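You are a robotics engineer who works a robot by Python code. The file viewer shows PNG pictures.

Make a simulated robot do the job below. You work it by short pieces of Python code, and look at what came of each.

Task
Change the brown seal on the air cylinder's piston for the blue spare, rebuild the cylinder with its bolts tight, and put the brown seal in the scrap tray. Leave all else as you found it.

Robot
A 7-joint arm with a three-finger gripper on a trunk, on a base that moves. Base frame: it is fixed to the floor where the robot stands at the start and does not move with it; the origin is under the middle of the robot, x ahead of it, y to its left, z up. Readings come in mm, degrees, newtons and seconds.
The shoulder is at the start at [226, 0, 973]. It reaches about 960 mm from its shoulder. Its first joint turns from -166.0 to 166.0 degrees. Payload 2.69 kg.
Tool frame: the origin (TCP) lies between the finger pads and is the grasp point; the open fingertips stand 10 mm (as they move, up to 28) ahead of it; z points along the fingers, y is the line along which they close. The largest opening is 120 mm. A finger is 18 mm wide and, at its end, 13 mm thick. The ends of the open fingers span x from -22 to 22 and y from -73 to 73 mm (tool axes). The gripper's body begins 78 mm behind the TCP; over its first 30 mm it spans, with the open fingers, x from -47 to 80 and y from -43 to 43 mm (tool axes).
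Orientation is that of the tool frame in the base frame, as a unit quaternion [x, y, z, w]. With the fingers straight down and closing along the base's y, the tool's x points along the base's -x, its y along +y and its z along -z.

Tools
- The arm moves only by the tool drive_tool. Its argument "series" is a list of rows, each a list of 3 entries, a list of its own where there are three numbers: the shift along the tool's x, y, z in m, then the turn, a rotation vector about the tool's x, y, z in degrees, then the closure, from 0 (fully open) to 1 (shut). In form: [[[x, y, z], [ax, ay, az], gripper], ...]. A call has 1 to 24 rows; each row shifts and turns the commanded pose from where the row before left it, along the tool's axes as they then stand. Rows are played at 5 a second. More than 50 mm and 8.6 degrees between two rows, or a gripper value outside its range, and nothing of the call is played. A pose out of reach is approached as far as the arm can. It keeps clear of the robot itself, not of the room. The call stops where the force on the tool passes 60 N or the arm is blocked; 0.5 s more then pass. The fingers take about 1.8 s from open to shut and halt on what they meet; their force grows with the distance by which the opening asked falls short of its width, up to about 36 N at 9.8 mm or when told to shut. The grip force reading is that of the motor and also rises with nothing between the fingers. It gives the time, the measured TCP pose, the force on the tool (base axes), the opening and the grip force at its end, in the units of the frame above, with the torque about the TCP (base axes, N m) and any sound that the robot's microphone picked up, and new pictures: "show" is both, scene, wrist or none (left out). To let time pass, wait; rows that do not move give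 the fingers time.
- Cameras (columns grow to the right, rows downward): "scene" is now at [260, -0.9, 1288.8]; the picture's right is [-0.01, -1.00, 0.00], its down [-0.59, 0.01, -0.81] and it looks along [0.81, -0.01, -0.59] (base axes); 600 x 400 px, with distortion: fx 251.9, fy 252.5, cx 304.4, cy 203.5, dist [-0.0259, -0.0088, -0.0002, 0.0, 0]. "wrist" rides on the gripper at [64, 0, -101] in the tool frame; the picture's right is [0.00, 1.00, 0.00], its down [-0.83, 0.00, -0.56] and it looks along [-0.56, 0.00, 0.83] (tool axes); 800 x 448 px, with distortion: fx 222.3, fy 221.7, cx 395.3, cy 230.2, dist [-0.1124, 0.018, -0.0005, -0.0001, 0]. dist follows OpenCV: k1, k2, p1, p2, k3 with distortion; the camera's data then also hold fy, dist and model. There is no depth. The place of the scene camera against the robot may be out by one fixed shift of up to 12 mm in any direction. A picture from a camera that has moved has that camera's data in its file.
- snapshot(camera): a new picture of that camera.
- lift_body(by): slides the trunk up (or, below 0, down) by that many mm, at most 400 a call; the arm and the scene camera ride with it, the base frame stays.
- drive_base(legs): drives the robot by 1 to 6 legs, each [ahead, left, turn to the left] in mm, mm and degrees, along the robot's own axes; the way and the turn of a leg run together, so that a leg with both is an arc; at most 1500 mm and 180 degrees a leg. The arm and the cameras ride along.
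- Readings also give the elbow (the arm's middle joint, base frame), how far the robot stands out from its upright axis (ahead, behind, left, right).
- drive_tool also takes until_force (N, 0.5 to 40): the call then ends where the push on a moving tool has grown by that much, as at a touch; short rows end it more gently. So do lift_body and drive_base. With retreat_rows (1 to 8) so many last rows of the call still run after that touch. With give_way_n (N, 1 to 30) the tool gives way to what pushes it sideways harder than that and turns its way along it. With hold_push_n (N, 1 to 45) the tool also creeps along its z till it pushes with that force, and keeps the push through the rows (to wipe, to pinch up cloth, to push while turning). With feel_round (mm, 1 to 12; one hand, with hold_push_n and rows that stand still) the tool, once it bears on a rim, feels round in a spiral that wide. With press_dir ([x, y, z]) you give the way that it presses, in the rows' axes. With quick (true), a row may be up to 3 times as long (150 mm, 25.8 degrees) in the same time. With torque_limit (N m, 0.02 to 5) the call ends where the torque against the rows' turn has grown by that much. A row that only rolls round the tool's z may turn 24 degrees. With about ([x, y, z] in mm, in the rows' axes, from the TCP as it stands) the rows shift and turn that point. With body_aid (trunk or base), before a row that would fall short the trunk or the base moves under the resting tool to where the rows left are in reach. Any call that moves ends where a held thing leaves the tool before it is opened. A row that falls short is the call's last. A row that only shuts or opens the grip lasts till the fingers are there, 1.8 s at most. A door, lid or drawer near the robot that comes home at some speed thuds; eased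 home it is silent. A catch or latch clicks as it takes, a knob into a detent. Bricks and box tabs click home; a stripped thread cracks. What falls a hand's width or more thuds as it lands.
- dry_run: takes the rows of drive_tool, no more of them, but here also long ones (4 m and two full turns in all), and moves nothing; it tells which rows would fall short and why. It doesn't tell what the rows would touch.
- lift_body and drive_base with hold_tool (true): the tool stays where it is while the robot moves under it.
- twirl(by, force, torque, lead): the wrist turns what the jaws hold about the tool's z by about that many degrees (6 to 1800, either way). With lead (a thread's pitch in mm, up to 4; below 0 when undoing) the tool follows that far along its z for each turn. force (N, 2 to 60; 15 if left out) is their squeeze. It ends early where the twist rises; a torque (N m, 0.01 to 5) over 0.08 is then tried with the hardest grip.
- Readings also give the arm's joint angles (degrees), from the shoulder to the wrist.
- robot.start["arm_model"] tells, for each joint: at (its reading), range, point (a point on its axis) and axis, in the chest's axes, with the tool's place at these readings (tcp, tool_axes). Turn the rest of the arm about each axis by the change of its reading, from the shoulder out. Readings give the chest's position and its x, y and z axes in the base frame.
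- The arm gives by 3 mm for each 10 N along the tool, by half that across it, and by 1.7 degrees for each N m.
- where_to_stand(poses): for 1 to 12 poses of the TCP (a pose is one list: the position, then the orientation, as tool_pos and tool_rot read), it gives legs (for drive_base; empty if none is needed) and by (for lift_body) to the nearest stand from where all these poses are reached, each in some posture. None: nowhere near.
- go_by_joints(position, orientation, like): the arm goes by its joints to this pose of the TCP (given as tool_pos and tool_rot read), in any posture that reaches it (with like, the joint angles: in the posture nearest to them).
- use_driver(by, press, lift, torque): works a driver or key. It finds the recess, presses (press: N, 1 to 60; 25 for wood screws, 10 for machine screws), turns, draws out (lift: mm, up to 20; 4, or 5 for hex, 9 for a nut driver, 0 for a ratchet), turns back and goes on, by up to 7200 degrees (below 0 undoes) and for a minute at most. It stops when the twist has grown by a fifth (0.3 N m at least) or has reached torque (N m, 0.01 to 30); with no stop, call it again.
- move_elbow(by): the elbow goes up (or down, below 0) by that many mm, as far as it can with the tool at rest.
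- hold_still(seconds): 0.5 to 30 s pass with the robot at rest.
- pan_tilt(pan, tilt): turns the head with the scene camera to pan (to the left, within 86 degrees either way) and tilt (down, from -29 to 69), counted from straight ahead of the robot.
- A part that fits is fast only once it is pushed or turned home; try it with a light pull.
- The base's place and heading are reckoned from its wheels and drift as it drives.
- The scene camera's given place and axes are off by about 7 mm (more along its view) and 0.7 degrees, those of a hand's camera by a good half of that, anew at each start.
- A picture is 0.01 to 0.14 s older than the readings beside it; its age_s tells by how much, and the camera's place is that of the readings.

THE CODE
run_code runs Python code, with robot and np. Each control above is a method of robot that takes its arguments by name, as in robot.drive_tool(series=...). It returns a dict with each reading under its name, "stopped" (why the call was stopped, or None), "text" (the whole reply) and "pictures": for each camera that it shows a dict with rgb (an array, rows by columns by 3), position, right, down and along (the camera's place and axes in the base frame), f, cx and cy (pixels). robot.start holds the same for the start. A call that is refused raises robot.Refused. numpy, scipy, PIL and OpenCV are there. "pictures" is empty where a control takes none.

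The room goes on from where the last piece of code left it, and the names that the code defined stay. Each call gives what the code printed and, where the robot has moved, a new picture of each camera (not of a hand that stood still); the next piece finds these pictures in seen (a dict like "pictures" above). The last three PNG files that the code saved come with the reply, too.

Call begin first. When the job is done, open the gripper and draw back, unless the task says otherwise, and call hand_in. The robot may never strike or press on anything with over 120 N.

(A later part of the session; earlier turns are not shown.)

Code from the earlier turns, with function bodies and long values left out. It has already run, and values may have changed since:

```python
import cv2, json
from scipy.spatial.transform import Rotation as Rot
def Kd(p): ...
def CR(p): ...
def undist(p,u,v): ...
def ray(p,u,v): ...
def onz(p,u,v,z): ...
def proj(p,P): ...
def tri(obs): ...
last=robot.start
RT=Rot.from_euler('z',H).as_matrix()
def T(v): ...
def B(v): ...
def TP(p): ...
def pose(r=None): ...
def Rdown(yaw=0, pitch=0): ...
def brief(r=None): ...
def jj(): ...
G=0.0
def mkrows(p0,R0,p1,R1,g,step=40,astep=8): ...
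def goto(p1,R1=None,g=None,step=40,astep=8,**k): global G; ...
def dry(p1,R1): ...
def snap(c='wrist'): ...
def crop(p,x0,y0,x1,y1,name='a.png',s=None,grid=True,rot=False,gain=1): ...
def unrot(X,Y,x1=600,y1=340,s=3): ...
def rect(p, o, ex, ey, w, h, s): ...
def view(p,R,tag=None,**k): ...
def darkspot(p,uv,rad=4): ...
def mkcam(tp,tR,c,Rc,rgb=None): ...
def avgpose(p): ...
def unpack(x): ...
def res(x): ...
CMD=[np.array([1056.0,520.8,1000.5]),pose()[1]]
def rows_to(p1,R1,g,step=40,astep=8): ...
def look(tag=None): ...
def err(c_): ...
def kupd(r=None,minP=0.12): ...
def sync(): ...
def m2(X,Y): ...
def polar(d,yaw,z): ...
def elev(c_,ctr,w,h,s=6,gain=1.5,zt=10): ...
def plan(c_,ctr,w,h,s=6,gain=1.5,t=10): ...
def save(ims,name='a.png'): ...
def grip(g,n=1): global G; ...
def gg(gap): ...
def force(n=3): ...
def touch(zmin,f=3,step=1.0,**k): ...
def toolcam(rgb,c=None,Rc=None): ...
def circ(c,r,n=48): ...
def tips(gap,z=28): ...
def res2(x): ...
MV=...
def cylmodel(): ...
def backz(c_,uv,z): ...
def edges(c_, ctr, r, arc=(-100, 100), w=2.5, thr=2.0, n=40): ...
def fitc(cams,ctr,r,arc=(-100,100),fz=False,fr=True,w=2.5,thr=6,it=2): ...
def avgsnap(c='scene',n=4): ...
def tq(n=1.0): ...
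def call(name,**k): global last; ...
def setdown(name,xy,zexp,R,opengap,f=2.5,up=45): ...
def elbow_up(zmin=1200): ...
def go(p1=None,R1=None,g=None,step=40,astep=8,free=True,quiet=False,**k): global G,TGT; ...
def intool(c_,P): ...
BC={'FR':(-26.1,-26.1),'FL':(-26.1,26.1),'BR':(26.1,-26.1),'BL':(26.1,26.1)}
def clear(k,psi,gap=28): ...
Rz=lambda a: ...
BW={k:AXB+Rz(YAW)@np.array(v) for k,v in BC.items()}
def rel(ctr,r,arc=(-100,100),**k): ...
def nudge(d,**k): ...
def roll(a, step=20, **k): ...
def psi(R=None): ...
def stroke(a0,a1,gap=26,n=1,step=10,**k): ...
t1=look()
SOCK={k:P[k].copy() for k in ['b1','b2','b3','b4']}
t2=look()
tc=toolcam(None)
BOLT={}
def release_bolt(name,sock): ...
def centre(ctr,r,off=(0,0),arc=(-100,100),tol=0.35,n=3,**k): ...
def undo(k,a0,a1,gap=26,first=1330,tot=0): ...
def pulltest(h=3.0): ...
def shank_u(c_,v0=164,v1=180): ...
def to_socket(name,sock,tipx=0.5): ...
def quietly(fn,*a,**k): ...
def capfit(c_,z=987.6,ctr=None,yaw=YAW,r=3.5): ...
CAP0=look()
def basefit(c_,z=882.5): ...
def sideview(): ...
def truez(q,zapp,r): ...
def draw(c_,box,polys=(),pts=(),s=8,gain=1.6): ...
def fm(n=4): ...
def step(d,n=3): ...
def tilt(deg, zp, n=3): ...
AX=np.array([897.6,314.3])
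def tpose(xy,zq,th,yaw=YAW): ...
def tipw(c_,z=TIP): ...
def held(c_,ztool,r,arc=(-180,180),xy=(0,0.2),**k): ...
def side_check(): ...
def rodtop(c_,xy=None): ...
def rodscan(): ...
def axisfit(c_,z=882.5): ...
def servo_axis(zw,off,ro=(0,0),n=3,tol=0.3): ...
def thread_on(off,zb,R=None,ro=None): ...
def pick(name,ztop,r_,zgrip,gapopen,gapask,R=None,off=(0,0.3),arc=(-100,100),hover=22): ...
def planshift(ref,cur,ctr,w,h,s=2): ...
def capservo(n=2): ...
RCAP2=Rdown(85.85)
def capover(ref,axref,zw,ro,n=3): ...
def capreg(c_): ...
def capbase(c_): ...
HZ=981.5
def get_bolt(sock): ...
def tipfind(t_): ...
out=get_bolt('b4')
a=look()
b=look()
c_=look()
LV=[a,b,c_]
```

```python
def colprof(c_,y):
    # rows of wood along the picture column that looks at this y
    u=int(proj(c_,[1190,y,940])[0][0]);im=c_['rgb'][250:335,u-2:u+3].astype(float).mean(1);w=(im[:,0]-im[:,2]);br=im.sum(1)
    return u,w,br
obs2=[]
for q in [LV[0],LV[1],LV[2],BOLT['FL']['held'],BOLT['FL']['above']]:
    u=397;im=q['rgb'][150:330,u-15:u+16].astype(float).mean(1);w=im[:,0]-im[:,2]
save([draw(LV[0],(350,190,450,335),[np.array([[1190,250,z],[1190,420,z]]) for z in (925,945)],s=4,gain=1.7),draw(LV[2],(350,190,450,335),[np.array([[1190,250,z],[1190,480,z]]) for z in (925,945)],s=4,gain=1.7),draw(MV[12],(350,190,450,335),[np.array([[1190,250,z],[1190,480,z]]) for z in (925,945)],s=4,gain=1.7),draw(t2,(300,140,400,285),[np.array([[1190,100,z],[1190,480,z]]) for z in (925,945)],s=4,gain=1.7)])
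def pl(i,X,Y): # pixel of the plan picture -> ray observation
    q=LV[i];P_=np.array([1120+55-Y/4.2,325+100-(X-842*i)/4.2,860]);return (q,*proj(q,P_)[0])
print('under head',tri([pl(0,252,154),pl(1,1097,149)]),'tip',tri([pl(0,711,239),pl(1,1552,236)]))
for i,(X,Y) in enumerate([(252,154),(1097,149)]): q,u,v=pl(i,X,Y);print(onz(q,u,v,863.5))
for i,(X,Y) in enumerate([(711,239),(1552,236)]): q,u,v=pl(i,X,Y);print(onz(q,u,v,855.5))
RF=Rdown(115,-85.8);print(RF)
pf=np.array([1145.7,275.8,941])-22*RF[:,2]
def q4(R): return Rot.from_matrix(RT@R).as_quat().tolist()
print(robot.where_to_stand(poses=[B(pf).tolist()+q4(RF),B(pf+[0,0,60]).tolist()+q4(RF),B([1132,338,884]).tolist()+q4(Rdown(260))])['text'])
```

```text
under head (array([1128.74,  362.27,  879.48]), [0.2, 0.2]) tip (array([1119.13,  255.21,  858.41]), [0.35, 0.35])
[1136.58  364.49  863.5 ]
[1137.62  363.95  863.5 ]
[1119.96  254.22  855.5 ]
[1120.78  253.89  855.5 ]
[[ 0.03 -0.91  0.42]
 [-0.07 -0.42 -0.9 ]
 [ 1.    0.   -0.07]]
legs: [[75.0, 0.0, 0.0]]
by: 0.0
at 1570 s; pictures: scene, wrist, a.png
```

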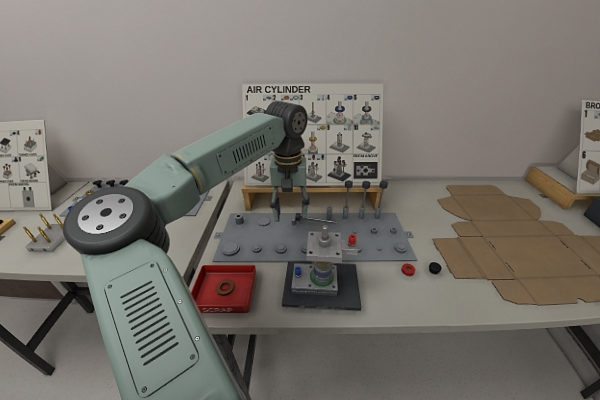

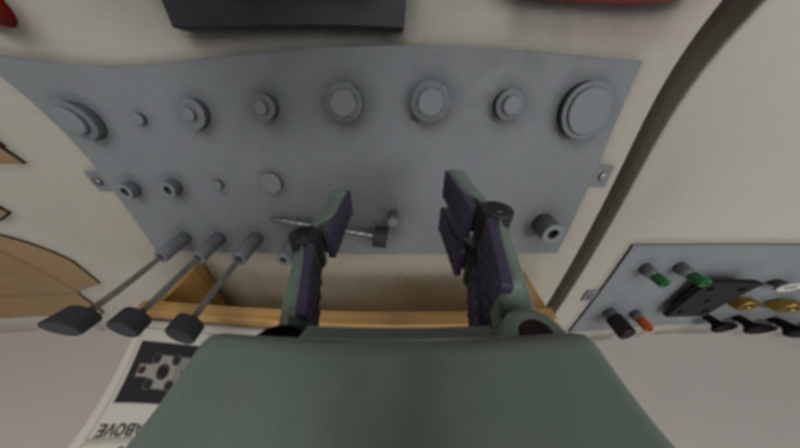

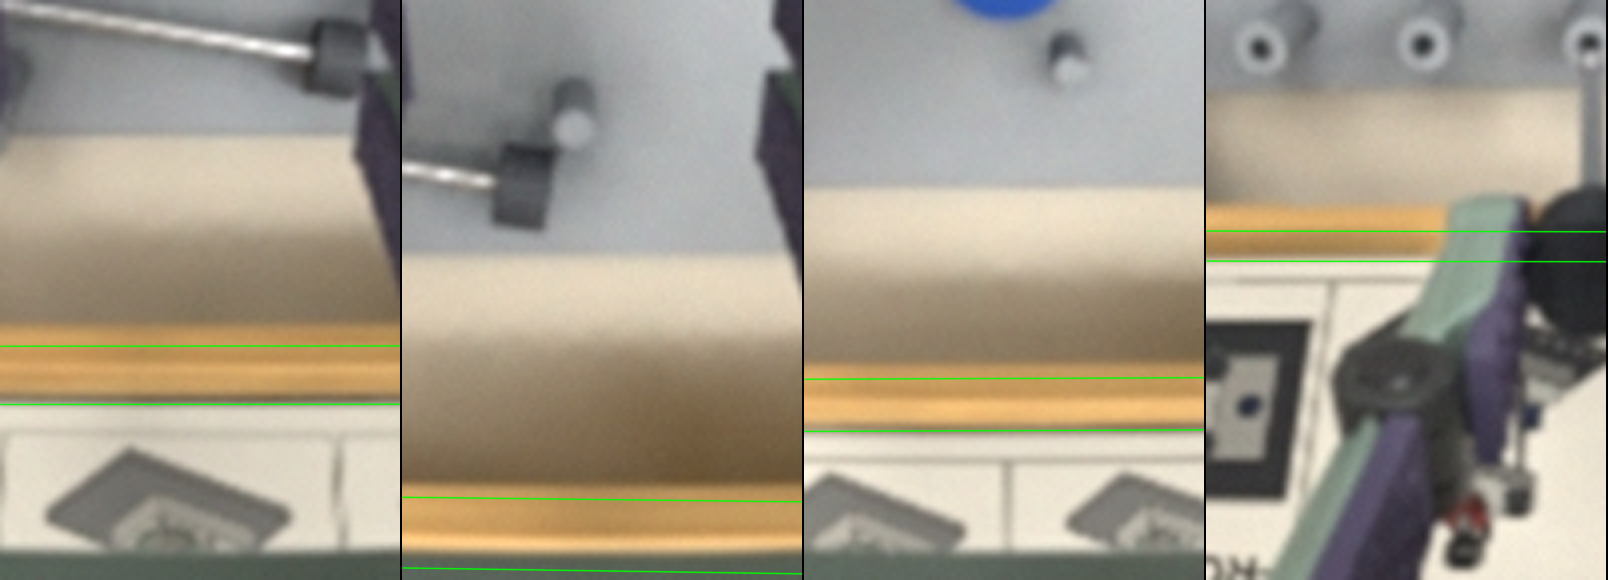

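```python
def linexz(obs):
    A=[];b=[]
    for q,u,v in obs:
        o,r=ray(q,u,v);n=np.array([r[2],-r[0]]);n/=np.linalg.norm(n);A.append(n);b.append(n@o[[0,2]])
    x=np.linalg.lstsq(np.array(A),np.array(b),rcond=None)[0];return x,np.array(A)@x-b
print('stand lower edge',linexz([(LV[0],397,190+325/4-.5),(LV[2],397,190+485/4-.5),(MV[12],397,190+364/4-.5),(t2,340,140+205/4-.5)]))
def drypath(poses):
    p,R=CMD[0],CMD[1];rows=[];idx=[]
    for p1,R1 in poses:
        p1=np.array(p1,float);rows+=mkrows(p,R,p1,R1,G,400,100);idx.append(len(rows));p,R=p1,R1
    print(idx,robot.dry_run(series=rows)['text'])
base_=[([1080,380,1000],Rdown(0)),([1080,380,1000],Rdown(130)),([1080,380,1000],Rdown(260)),([1132,338,930],Rdown(260)),([1132,338,884],Rdown(260))]
drypath(base_)
for yw in [115,125,135,105]:
    RF=Rdown(yw,-85.8);pf=np.array([1145.7,275.8,941])-22*RF[:,2]
    print(yw);drypath(base_+[([1100,380,960],Rdown(260)),([1030,450,1060],Rdown(260)),([1030,450,1060],Rdown(yw)),([1060,380,1080],Rdown(yw,-45)),([1090,330,1050],RF),(pf+[0,0,55],RF),(pf,RF)])
```

```text
stand lower edge (array([1185. ,  921.6]), array([-0.2 , -0.09,  0.29, -0.01]))
[1, 3, 5, 6, 7] every row is in reach
115
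[1, 3, 5, 6, 7, 8, 9, 11, 12, 13, 14, 15] every row is in reach
125
[1, 3, 5, 6, 7, 8, 9, 11, 12, 13, 14, 15] every row is in reach
135
[1, 3, 5, 6, 7, 8, 9, 11, 12, 13, 14, 15] every row is in reach
105
[1, 3, 5, 6, 7, 8, 9, 11, 12, 13, 14, 15] every row is in reach
at 1570 s; pictures: scene, wrist
```

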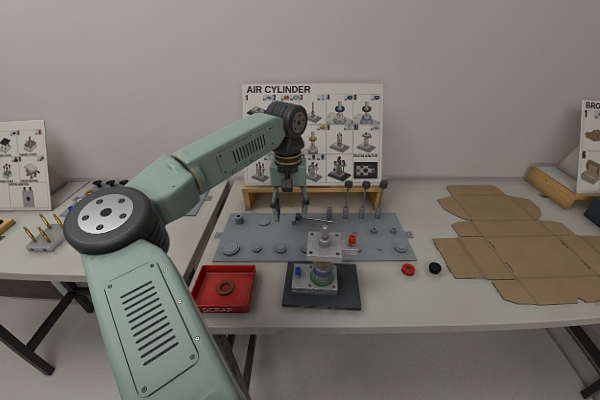

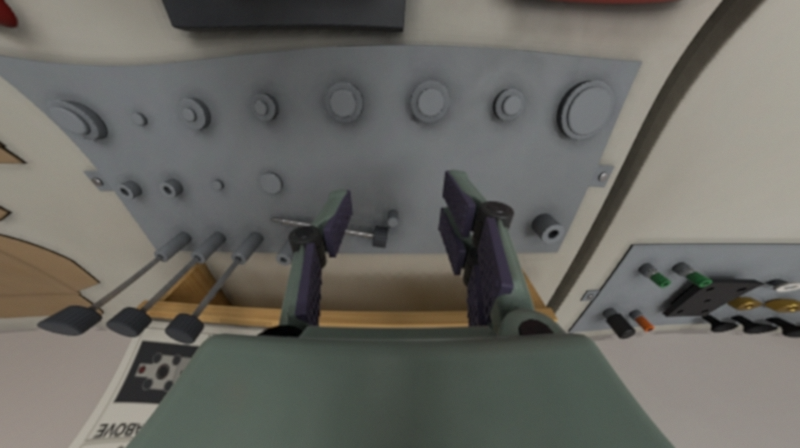

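```python
go([1080,380,1000],Rdown(0),g=gg(20));go([1080,380,1000],Rdown(130));go([1080,380,1000],Rdown(261.4));jj()
go([1132.7,335.5,940],Rdown(261.4),step=20,until_force=3);a=look()
go([1132.7,335.5,903],step=6,until_force=2.5);b=look();jj()
ln=lambda q:[np.array([q['tp']+q['tR']@[x,0,q['tp'][2]-z] for x,z in [(45,864.5),(-85,855.5)]])]
save([draw(q,(345,130,450,330),ln(q),s=4.5,gain=1.6) for q in [a,b]])
```

```text
j [-44.0, 114.1, 88.8, 78.4, 66.8, 95.8, -117.6] elbow [ 769.36  562.8  1180.5 ] trunk [-614.0, -1.0]
   j [-33.0, 105.9, 96.7, 69.8, 73.0, 89.4, -117.4] elbow [ 820.65  519.22 1129.8 ] trunk [-614.0, -1.0]
at 1585 s; pictures: scene, wrist, a.png
```

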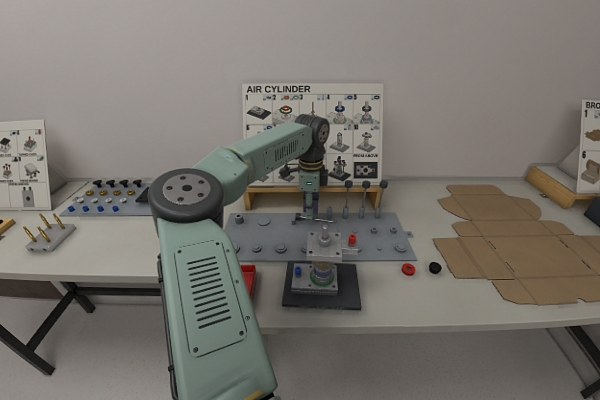

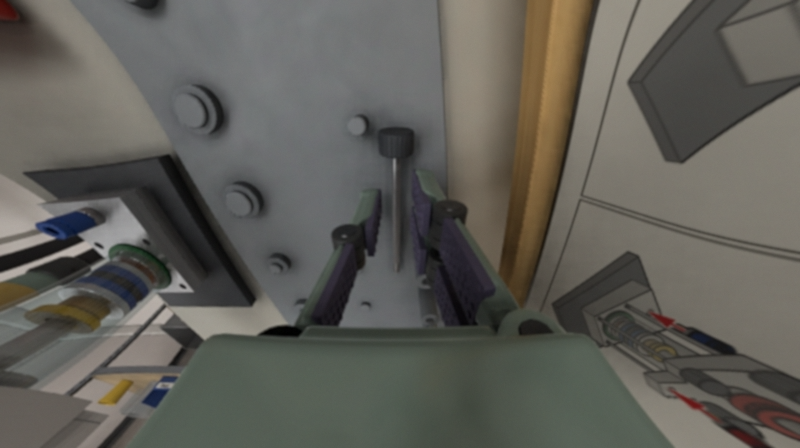

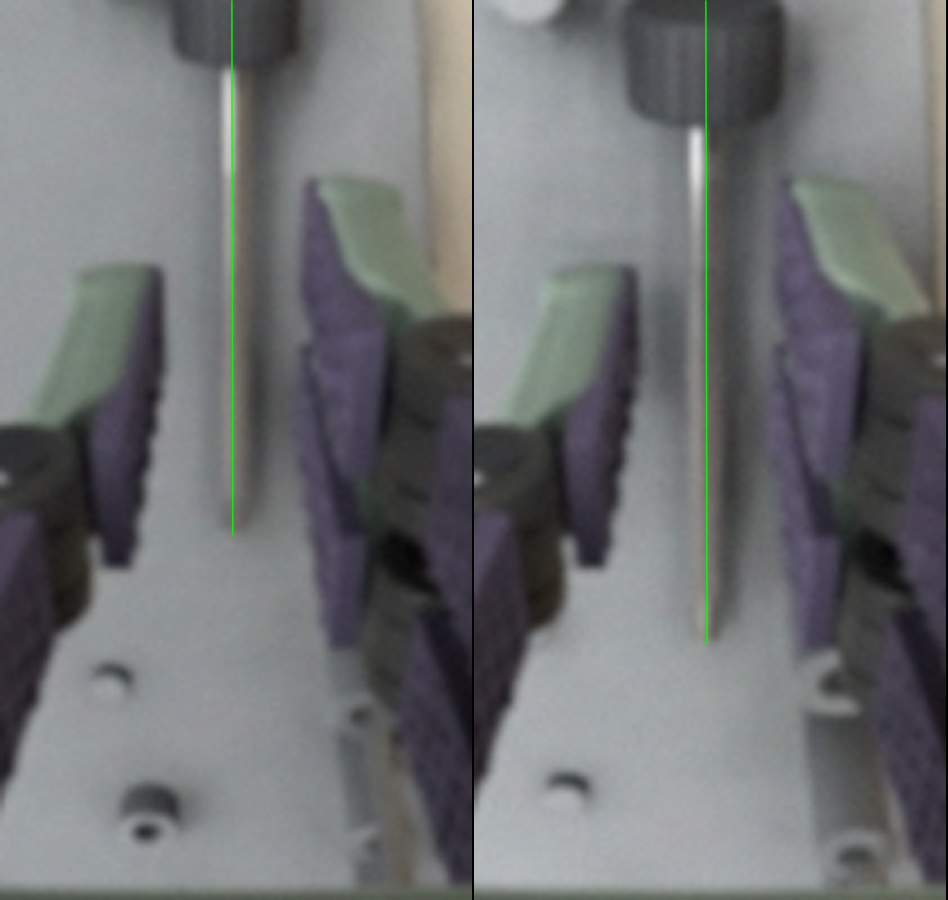

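```python
grip(gg(14));r=nudge([0,0,-14],step=4,until_force=2.5);r=nudge([0,0,-12],step=1,until_force=2.5);brief();nudge([0,0,1.2]);a=look()
grip(gg(8));grip(1.0,2);brief();print(tq());b=look()
r=nudge([0,0,12],step=2,until_force=4);brief();c_=look()
save([draw(q,(345,125,450,325),s=4.5,gain=1.7) for q in [a,b,c_]])
```

```text
STOP stopped in row 9: the force on the tool changed by as much as was asked; the commanded pose now lies on the ro
t 1589.1 pos [1131.66  336.56  882.8 ] z [0.001, 0.002, -1.0] yaw -98.5 F [-0.61  0.53 -0.2 ] T [ 0.01 -0.02  0.02] gap 13.4 gf 0.0 stop stopped in row 9: the force on the tool changed by as much as was asked; the commanded pose now lies on the row's line, as far along as the tool got
t 1592.3 pos [1132.1   336.82  883.9 ] z [0.001, 0.002, -1.0] yaw -98.5 F [ 0.37  0.45 -0.3 ] T [ 0.03 -0.02 -0.01] gap 5.3 gf 34.3 stop None
([0.72, 0.36, 0.3], [-0.012, -0.057, -0.03])
t 1595.5 pos [1130.92  335.66  895.8 ] z [0.001, 0.002, -1.0] yaw -98.5 F [ 0.74  0.9  -0.8 ] T [-0.   -0.05  0.02] gap 5.3 gf 34.3 stop None
at 1596 s; pictures: scene, wrist, a.png
```

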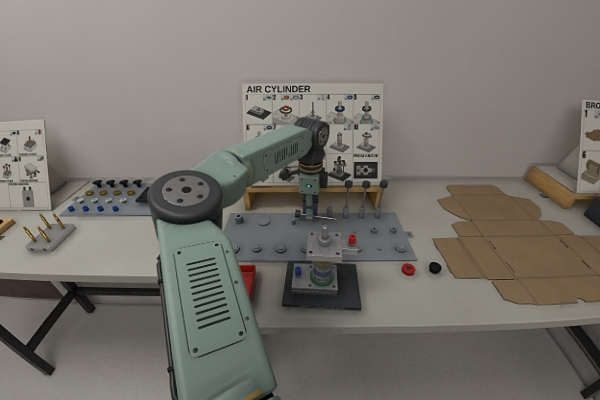

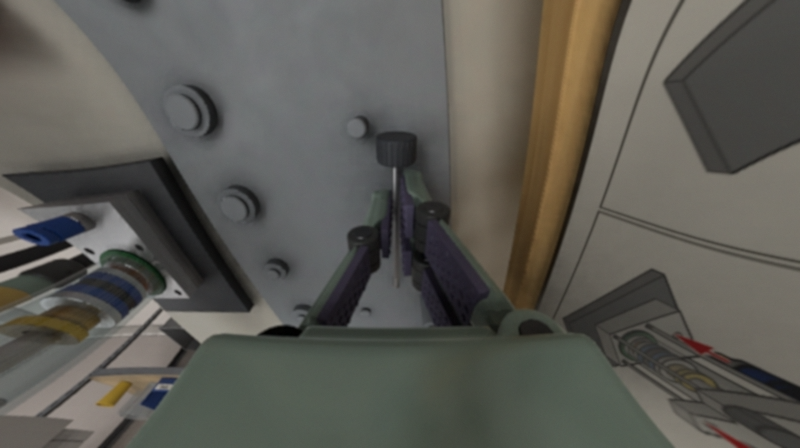

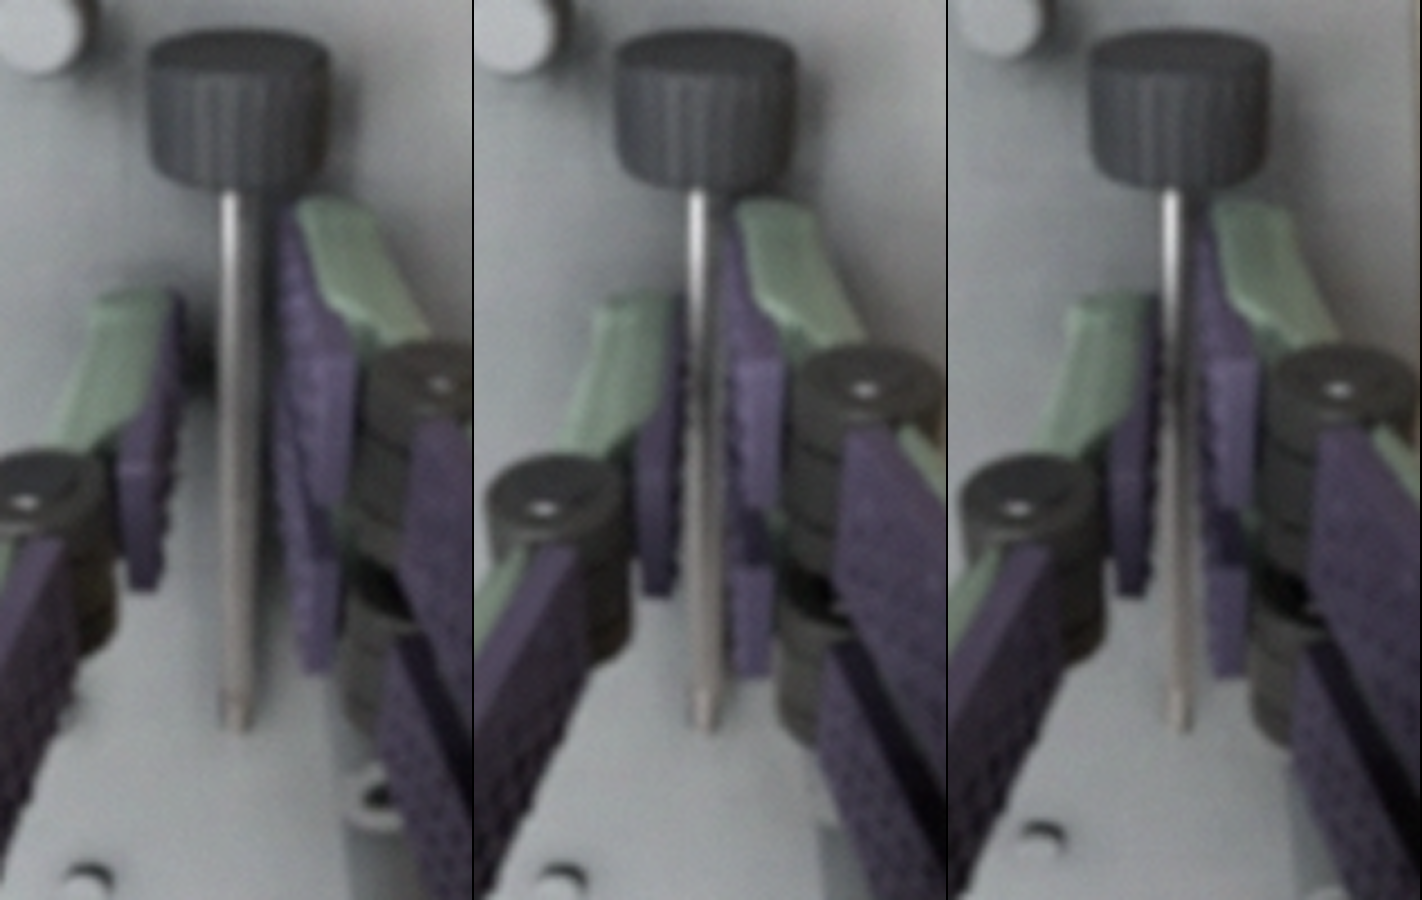

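```python
TIPT=onz(tc,396.6,287.5,25.3);print(TIPT);TIPT=np.array([TIPT[0],0.1,27.3])
nudge([0,0,70],step=10,until_force=4);go([1070,420,1010],step=25);go([1030,450,1080]);go([1030,450,1080],Rdown(190));go([1030,450,1080],Rdown(118));jj()
go([1060,390,1090],Rdown(118,-45),step=25);jj()
RF=Rdown(118,-85.8)
go([1090,335,1060],RF,step=25);jj();brief()
print('wrist',CMD[0]-235*RF[:,2],'tip',CMD[0]+RF@TIPT)
```

```text
[-81.1    0.27  25.3 ]
   j [-53.3, 110.4, 70.7, 79.9, 71.7, 111.4, 28.4] elbow [ 734.39  603.46 1175.4 ] trunk [-614.0, -1.0]
   j [-61.5, 90.0, 56.2, 92.3, 67.5, 83.5, 25.3] elbow [ 708.87  662.32 1057.6 ] trunk [-614.0, -1.0]
   j [-60.1, 58.9, 53.1, 102.5, 68.3, 56.2, 38.1] elbow [692.43 619.79 866.2 ] trunk [-614.0, -1.0]
t 1609.4 pos [1088.63  335.86 1059.6 ] z [0.47, -0.88, -0.068] yaw 118.1 F [ 0.22 -0.03 -1.  ] T [ 0.03  0.01 -0.01] gap 5.3 gf 35.3 stop None
wrist [ 979.82  542.03 1077.17] tip [1099.76  316.25  977.08]
at 1609 s; pictures: scene, wrist
```

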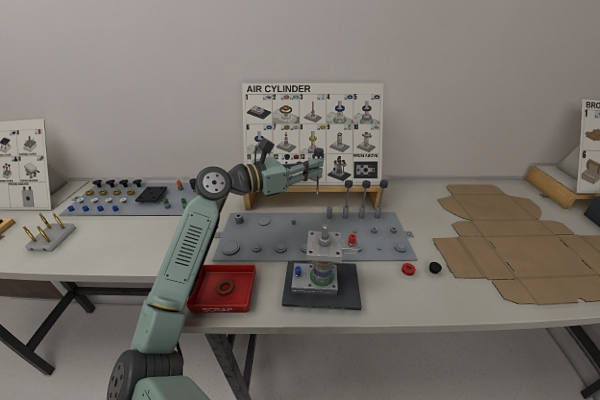

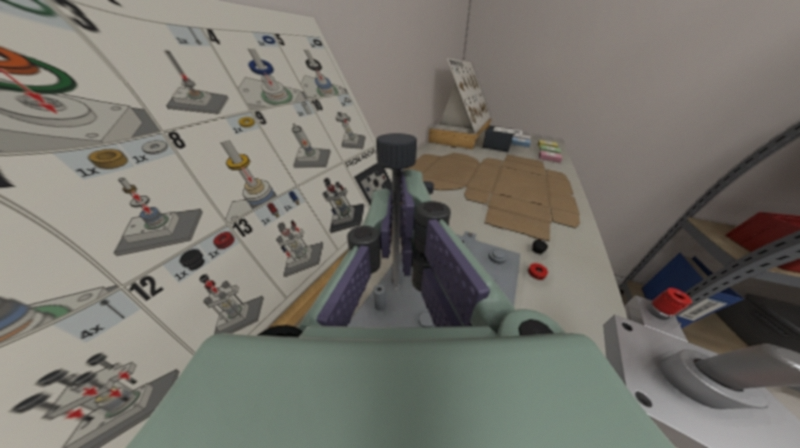

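```python
r=call('move_elbow',by=320);jj();brief()
def tipto(P_,**k): return go(np.array(P_,float)-RF@TIPT,RF,**k)
S4=SOCK['b4']
if last['elbow'][2]>1050:
    tipto([1130,290,950],step=15);jj()
    elbow_up(1150);jj()
```

```text
j [-69.9, 116.5, 106.7, 102.5, -42.8, 40.2, 117.2] elbow [ 656.19  653.21 1190.6 ] trunk [-614.0, -1.0]
t 1612.0 pos [1088.45  335.47 1059.6 ] z [0.469, -0.88, -0.071] yaw 118.1 F [-0.47 -0.48  0.  ] T [-0.    0.01  0.  ] gap 5.3 gf 34.8 stop None
   j [-63.8, 110.4, 106.8, 98.1, -38.3, 36.1, 116.1] elbow [ 690.35  651.72 1152.7 ] trunk [-614.0, -1.0]
   j [-63.8, 110.4, 106.8, 98.1, -38.3, 36.1, 116.1] elbow [ 690.35  651.72 1152.7 ] trunk [-614.0, -1.0]
at 1613 s; pictures: scene, wrist
```

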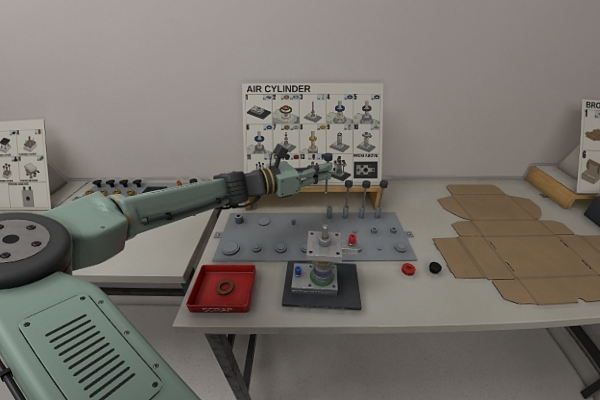

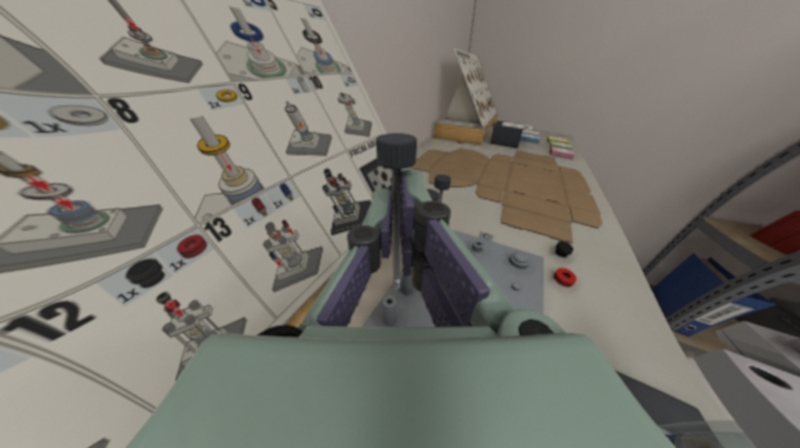

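```python
tipto([S4[0],S4[1],935],step=10,until_force=3);elbow_up(1130);tipto([S4[0],S4[1],912],step=5,until_force=2);jj()
a=look();d=darkspot(a,proj(a,S4)[0]);print(d,proj(a,S4),'hole',None if d is None else onz(a,*d,893),'tip',a['tp']+a['tR']@TIPT)
s_=avgsnap(n=3)
save([draw(a,(370,260,425,335),[circ(S4,3.5),circ(S4,8)],pts=[a['tp']+a['tR']@TIPT],s=9,gain=1.9),draw(s_,(300,155,365,230),s=9,gain=1.6)])
```

```text
j [-60.0, 106.0, 108.9, 95.5, -37.7, 34.7, 119.2] elbow [ 711.99  644.22 1125.3 ] trunk [-614.0, -1.0]
[395.78 295.91] [[397.24 298.17]] hole [1148.07  274.31  893.  ] tip [1146.04  276.97  912.53]
at 1617 s; pictures: scene, wrist, a.png
```

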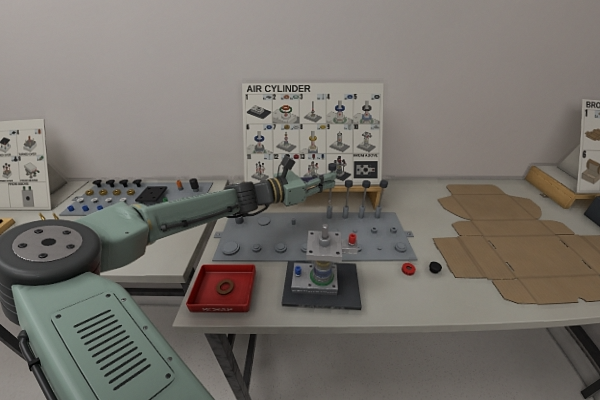

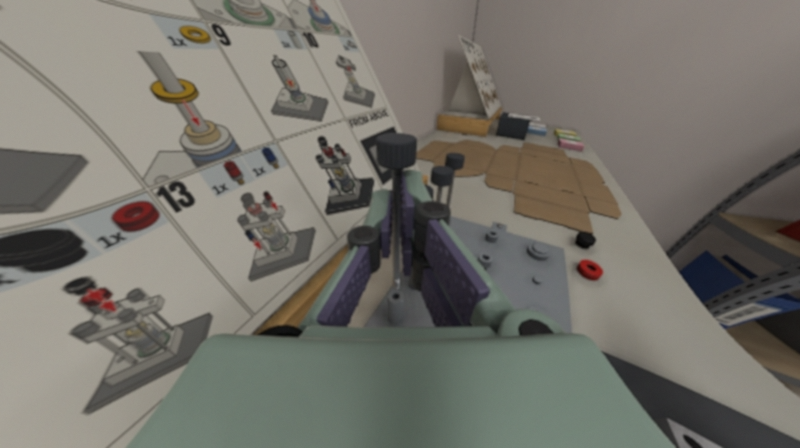

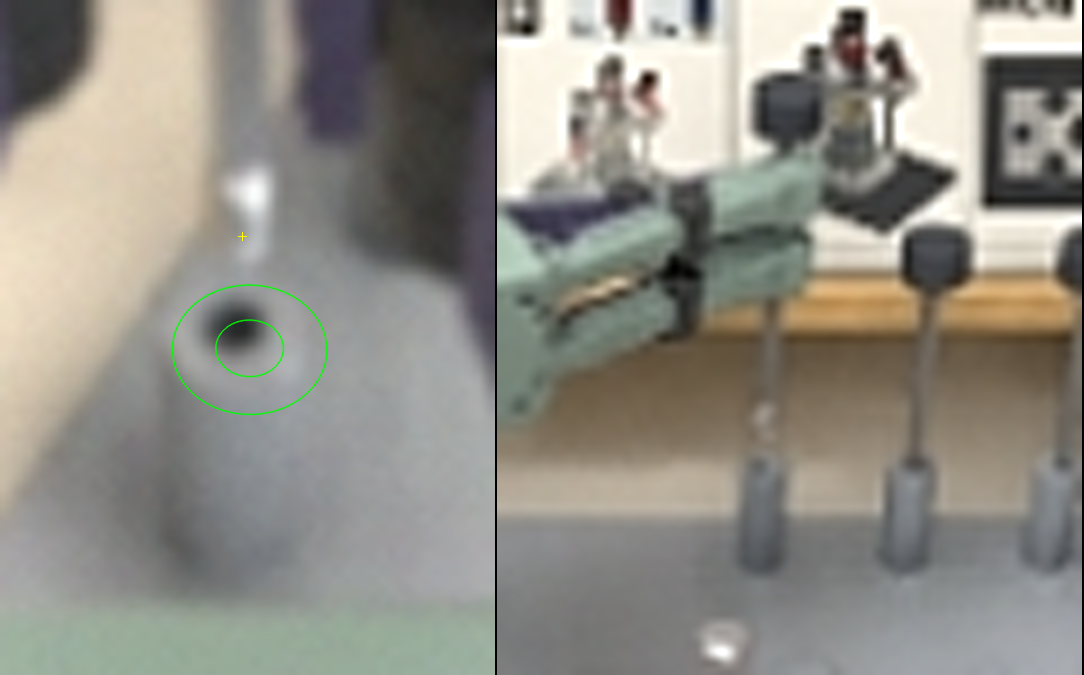

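```python
nudge([0.9,0.45]);r=nudge([0,0,-8],step=1.5,until_force=2);a=look();s_=avgsnap(n=3)
if not r['stopped']:
    r=nudge([0,0,-16],step=1,until_force=2);brief();jj()
b=look();print('tip z',(b['tp']+b['tR']@TIPT),tq())
save([draw(q,(375,265,420,325),s=9,gain=1.9) for q in [a,b]]+[draw(q,(310,175,350,230),s=9,gain=1.6) for q in [s_,avgsnap(n=3)]])
```

```text
STOP stopped in row 10: the force on the tool changed by as much as was asked; the commanded pose now lies on the r
t 1621.5 pos [1137.11  293.93  979.  ] z [0.467, -0.881, -0.073] yaw 117.9 F [ 0.81 -1.09 -0.2 ] T [-0.08 -0.02  0.  ] gap 5.3 gf 34.4 stop stopped in row 10: the force on the tool changed by as much as was asked; the commanded pose now lies on the row's line, as far along as the tool got
   j [-59.8, 104.1, 109.3, 95.2, -36.4, 34.4, 120.1] elbow [ 717.07  646.97 1111.6 ] trunk [-613.0, 0.0]
tip z [1146.71  276.56  896.5 ] ([-0.31, -1.81, 1.7], [-0.089, 0.011, -0.02])
at 1623 s; pictures: scene, wrist, a.png
```

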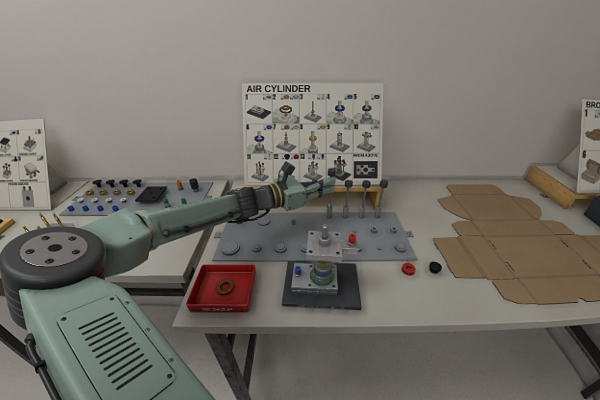

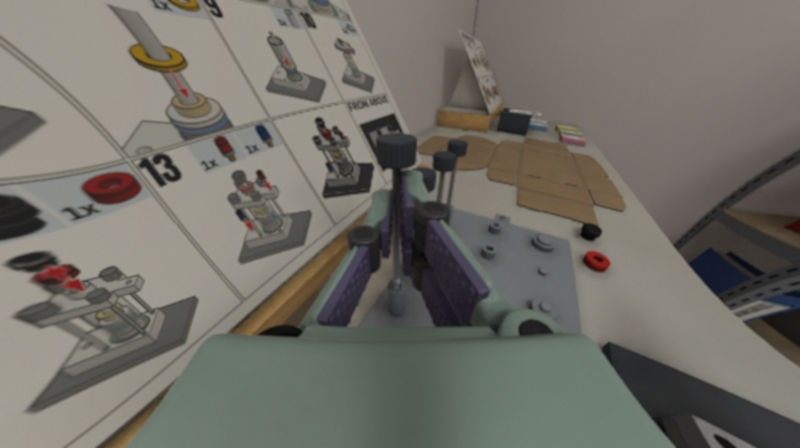

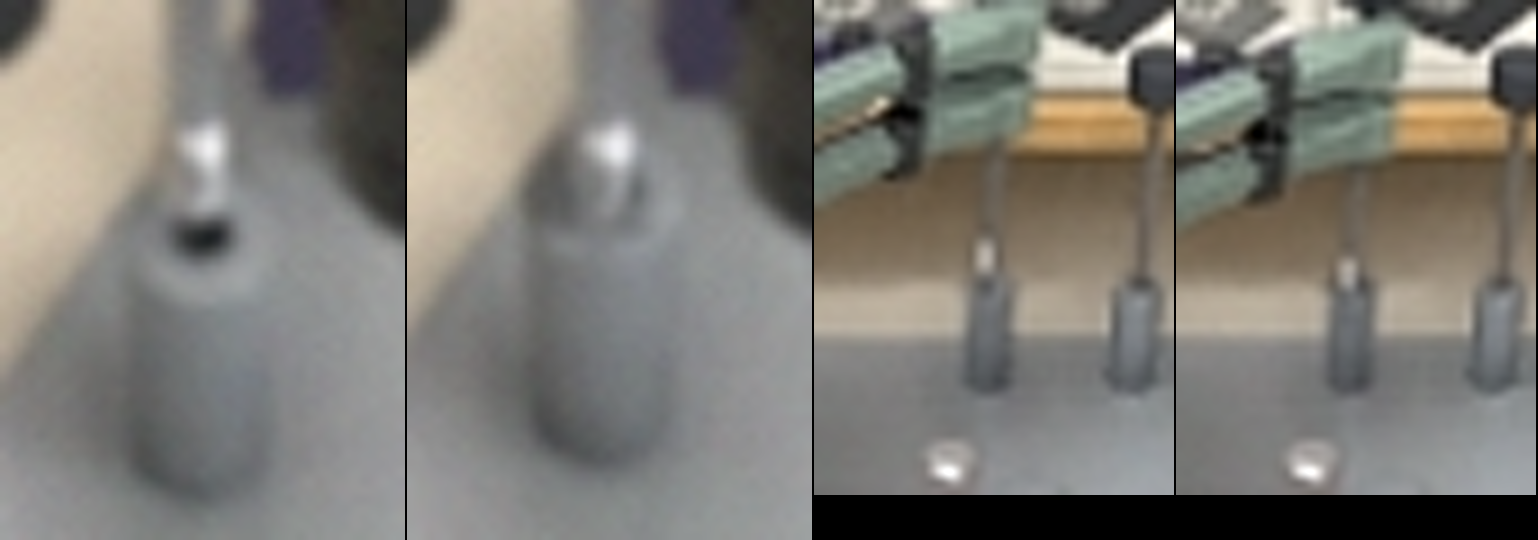

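```python
import inspect
print(SOCK);print(BW);print(BOLT.keys() if isinstance(BOLT,dict) else BOLT);print(CMD, G, TIPT, HZ)
from PIL import Image
s=robot.snapshot(camera='scene')['pictures']['scene'];w=robot.snapshot(camera='wrist')['pictures']['wrist']
Image.fromarray(s['rgb']).resize((1200,800),Image.LANCZOS).save('s.png');Image.fromarray(w['rgb']).resize((1600,896),Image.LANCZOS).save('w.png')
```

```text
{'b1': array([1145.47,  126.53,  892.85]), 'b2': array([1145.49,  176.28,  892.97]), 'b3': array([1145.51,  226.03,  892.97]), 'b4': array([1145.73,  275.8 ,  892.83])}
{'FR': array([869.46, 290.28]), 'FL': array([873.28, 342.34]), 'BR': array([921.52, 286.46]), 'BL': array([925.34, 338.52])}
dict_keys(['FL', 'BL', 'FR', 'BR'])
[array([1136.75,  295.16,  979.  ]), array([[ 0.03, -0.88,  0.47],
       [-0.06, -0.47, -0.88],
       [ 1.  ,  0.  , -0.07]])] 1.0 [-81.1   0.1  27.3] 981.5
at 1623 s; pictures: s.png, w.png
```

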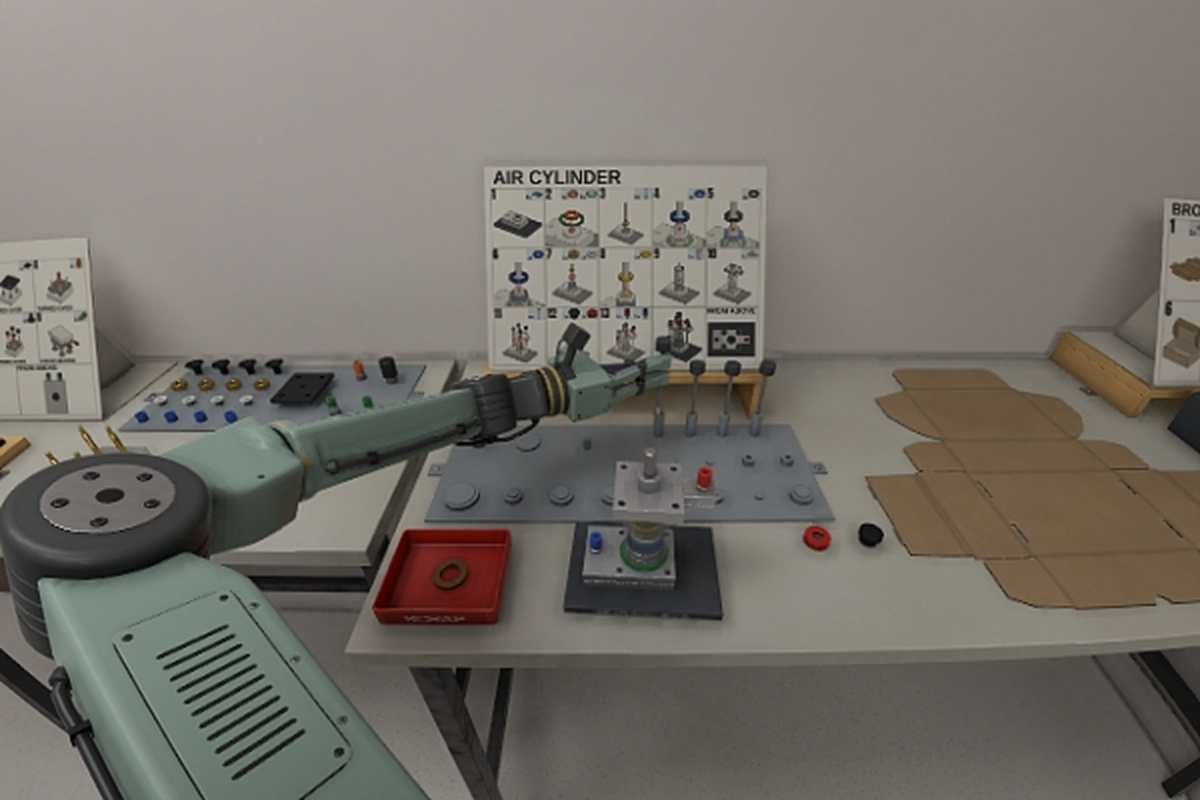

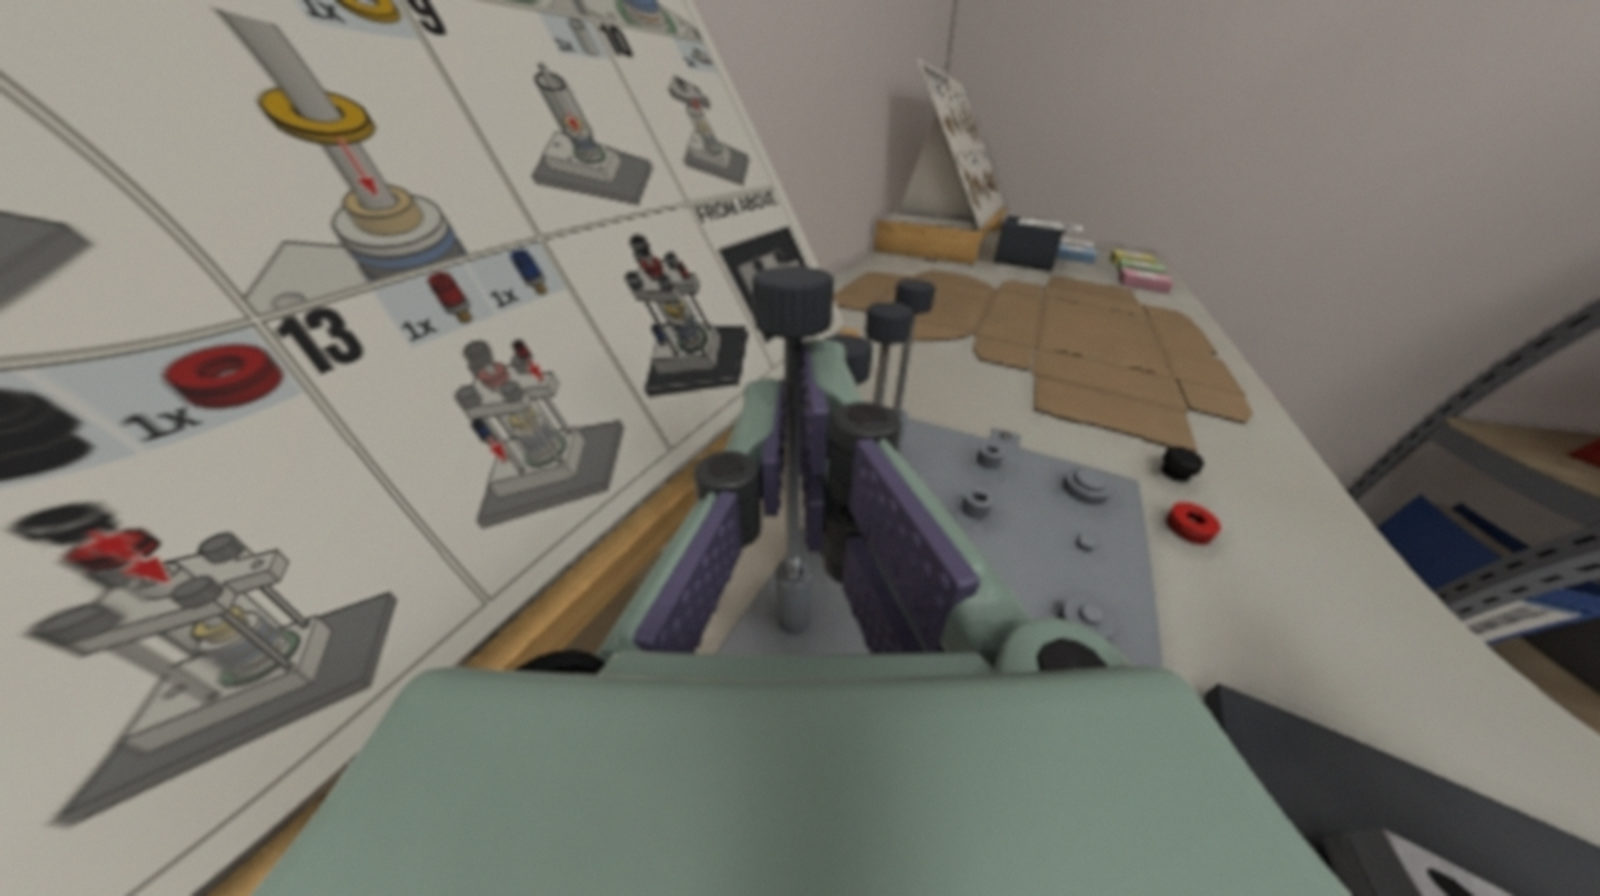

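```python
print(step([0,-0.9,0]))
for i in range(6):
    F,M,p=step([0,0,-1.0]);print(F,M,p)
    if F[2]>3: break
jj()
q=avgsnap('scene',4)
c_=look()
save([cv2.resize(np.clip(q['rgb'][160:230,305:365]*1.3,0,255).astype(np.uint8),None,fx=10,fy=10,interpolation=cv2.INTER_CUBIC),draw(c_,(365,240,430,325),s=8,gain=1.6)])
```

```text
(array([-0.1 ,  0.28, -0.1 ]), array([ 0.03,  0.02, -0.01]), array([1136.84,  294.69,  980.4 ]))
[ 0.22 -0.03 -0.1 ] [-0.07 -0.    0.02] [1137.1   294.25  978.7 ]
[-0.68 -1.09  1.2 ] [-0.11 -0.02 -0.02] [1136.66  294.3   978.4 ]
[-0.2  -1.24 -0.9 ] [-0.1  -0.01 -0.02] [1137.    292.73  977.8 ]
[ 0.32 -1.8   0.3 ] [-0.19  0.04 -0.04] [1137.42  293.94  977.1 ]
[ 0.52 -0.88 -0.4 ] [-0.1  -0.01  0.  ] [1137.58  294.1   975.8 ]
[ 0.52 -0.56 -1.3 ] [-0.04  0.03 -0.01] [1137.18  293.11  973.9 ]
   j [-59.5, 103.5, 109.5, 95.0, -35.9, 34.2, 120.2] elbow [ 716.63  644.91 1108.6 ] trunk [-613.0, 0.0]
at 1631 s; pictures: scene, wrist, a.png
```

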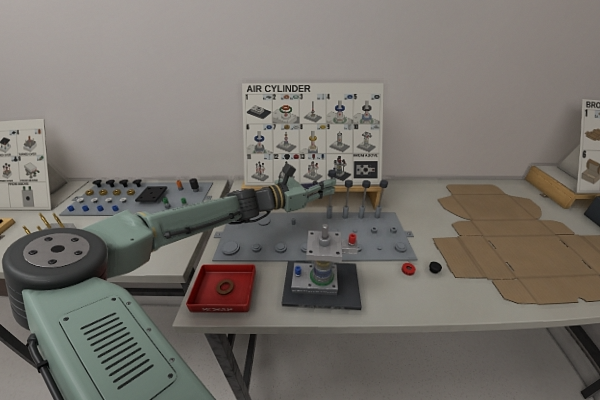

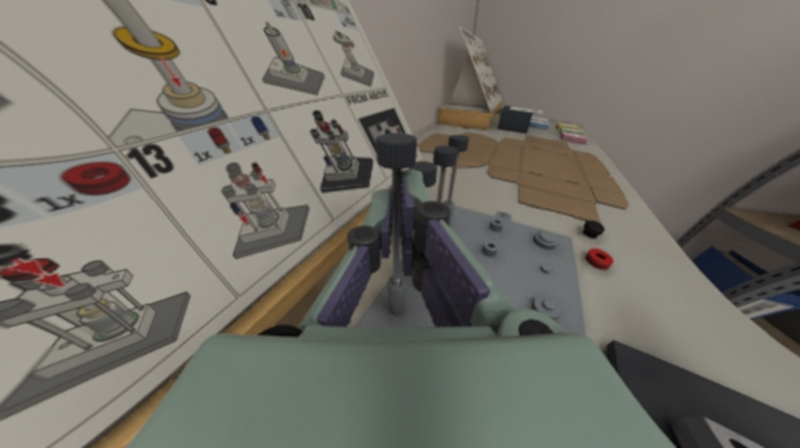

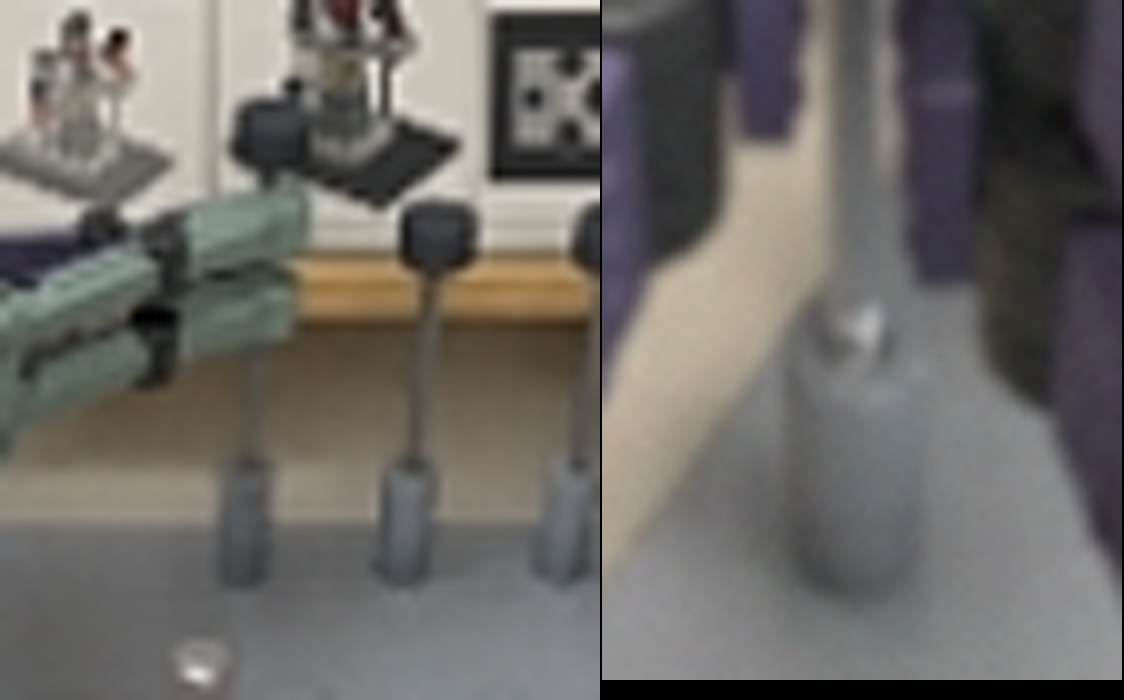

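```python
step([0.1,-0.3,0],1)
for i in range(8):
    r=nudge([0,0,-6],step=1.5,until_force=2.5)
    F,M=fm(3);print(pose()[0],F,M,r['stopped'] is not None, last['elbow'][2],last['finger_gap'])
    if r['stopped'] or np.linalg.norm(F)>3: break
q=avgsnap('scene',4)
c_=look()
save([cv2.resize(np.clip(q['rgb'][160:230,305:365]*1.3,0,255).astype(np.uint8),None,fx=10,fy=10,interpolation=cv2.INTER_CUBIC),draw(c_,(350,120,450,325),s=4,gain=1.6)])
```

```text
[1136.65  292.82  967.8 ] [-0.07  0.19 -0.5 ] [-0.01  0.01  0.  ] False 1101.2 5.3
[1137.28  293.15  963.2 ] [-0.5  -0.07 -0.7 ] [0.03 0.01 0.03] False 1100.9 5.3
[1136.97  294.63  955.4 ] [ 0.4   0.67 -1.3 ] [-0.05  0.    0.  ] False 1095.0 5.3
[1136.96  294.94  949.6 ] [ 0.26 -0.44 -0.9 ] [ 0.02  0.04 -0.01] False 1089.2 5.3
STOP stopped in row 4: the force on the tool changed by as much as was asked; the commanded pose now lies on the ro
[1136.63  293.77  945.9 ] [-0.07 -1.3  -0.9 ] [-0.05 -0.04 -0.01] True 1085.0 5.3
at 1641 s; pictures: scene, wrist, a.png
```

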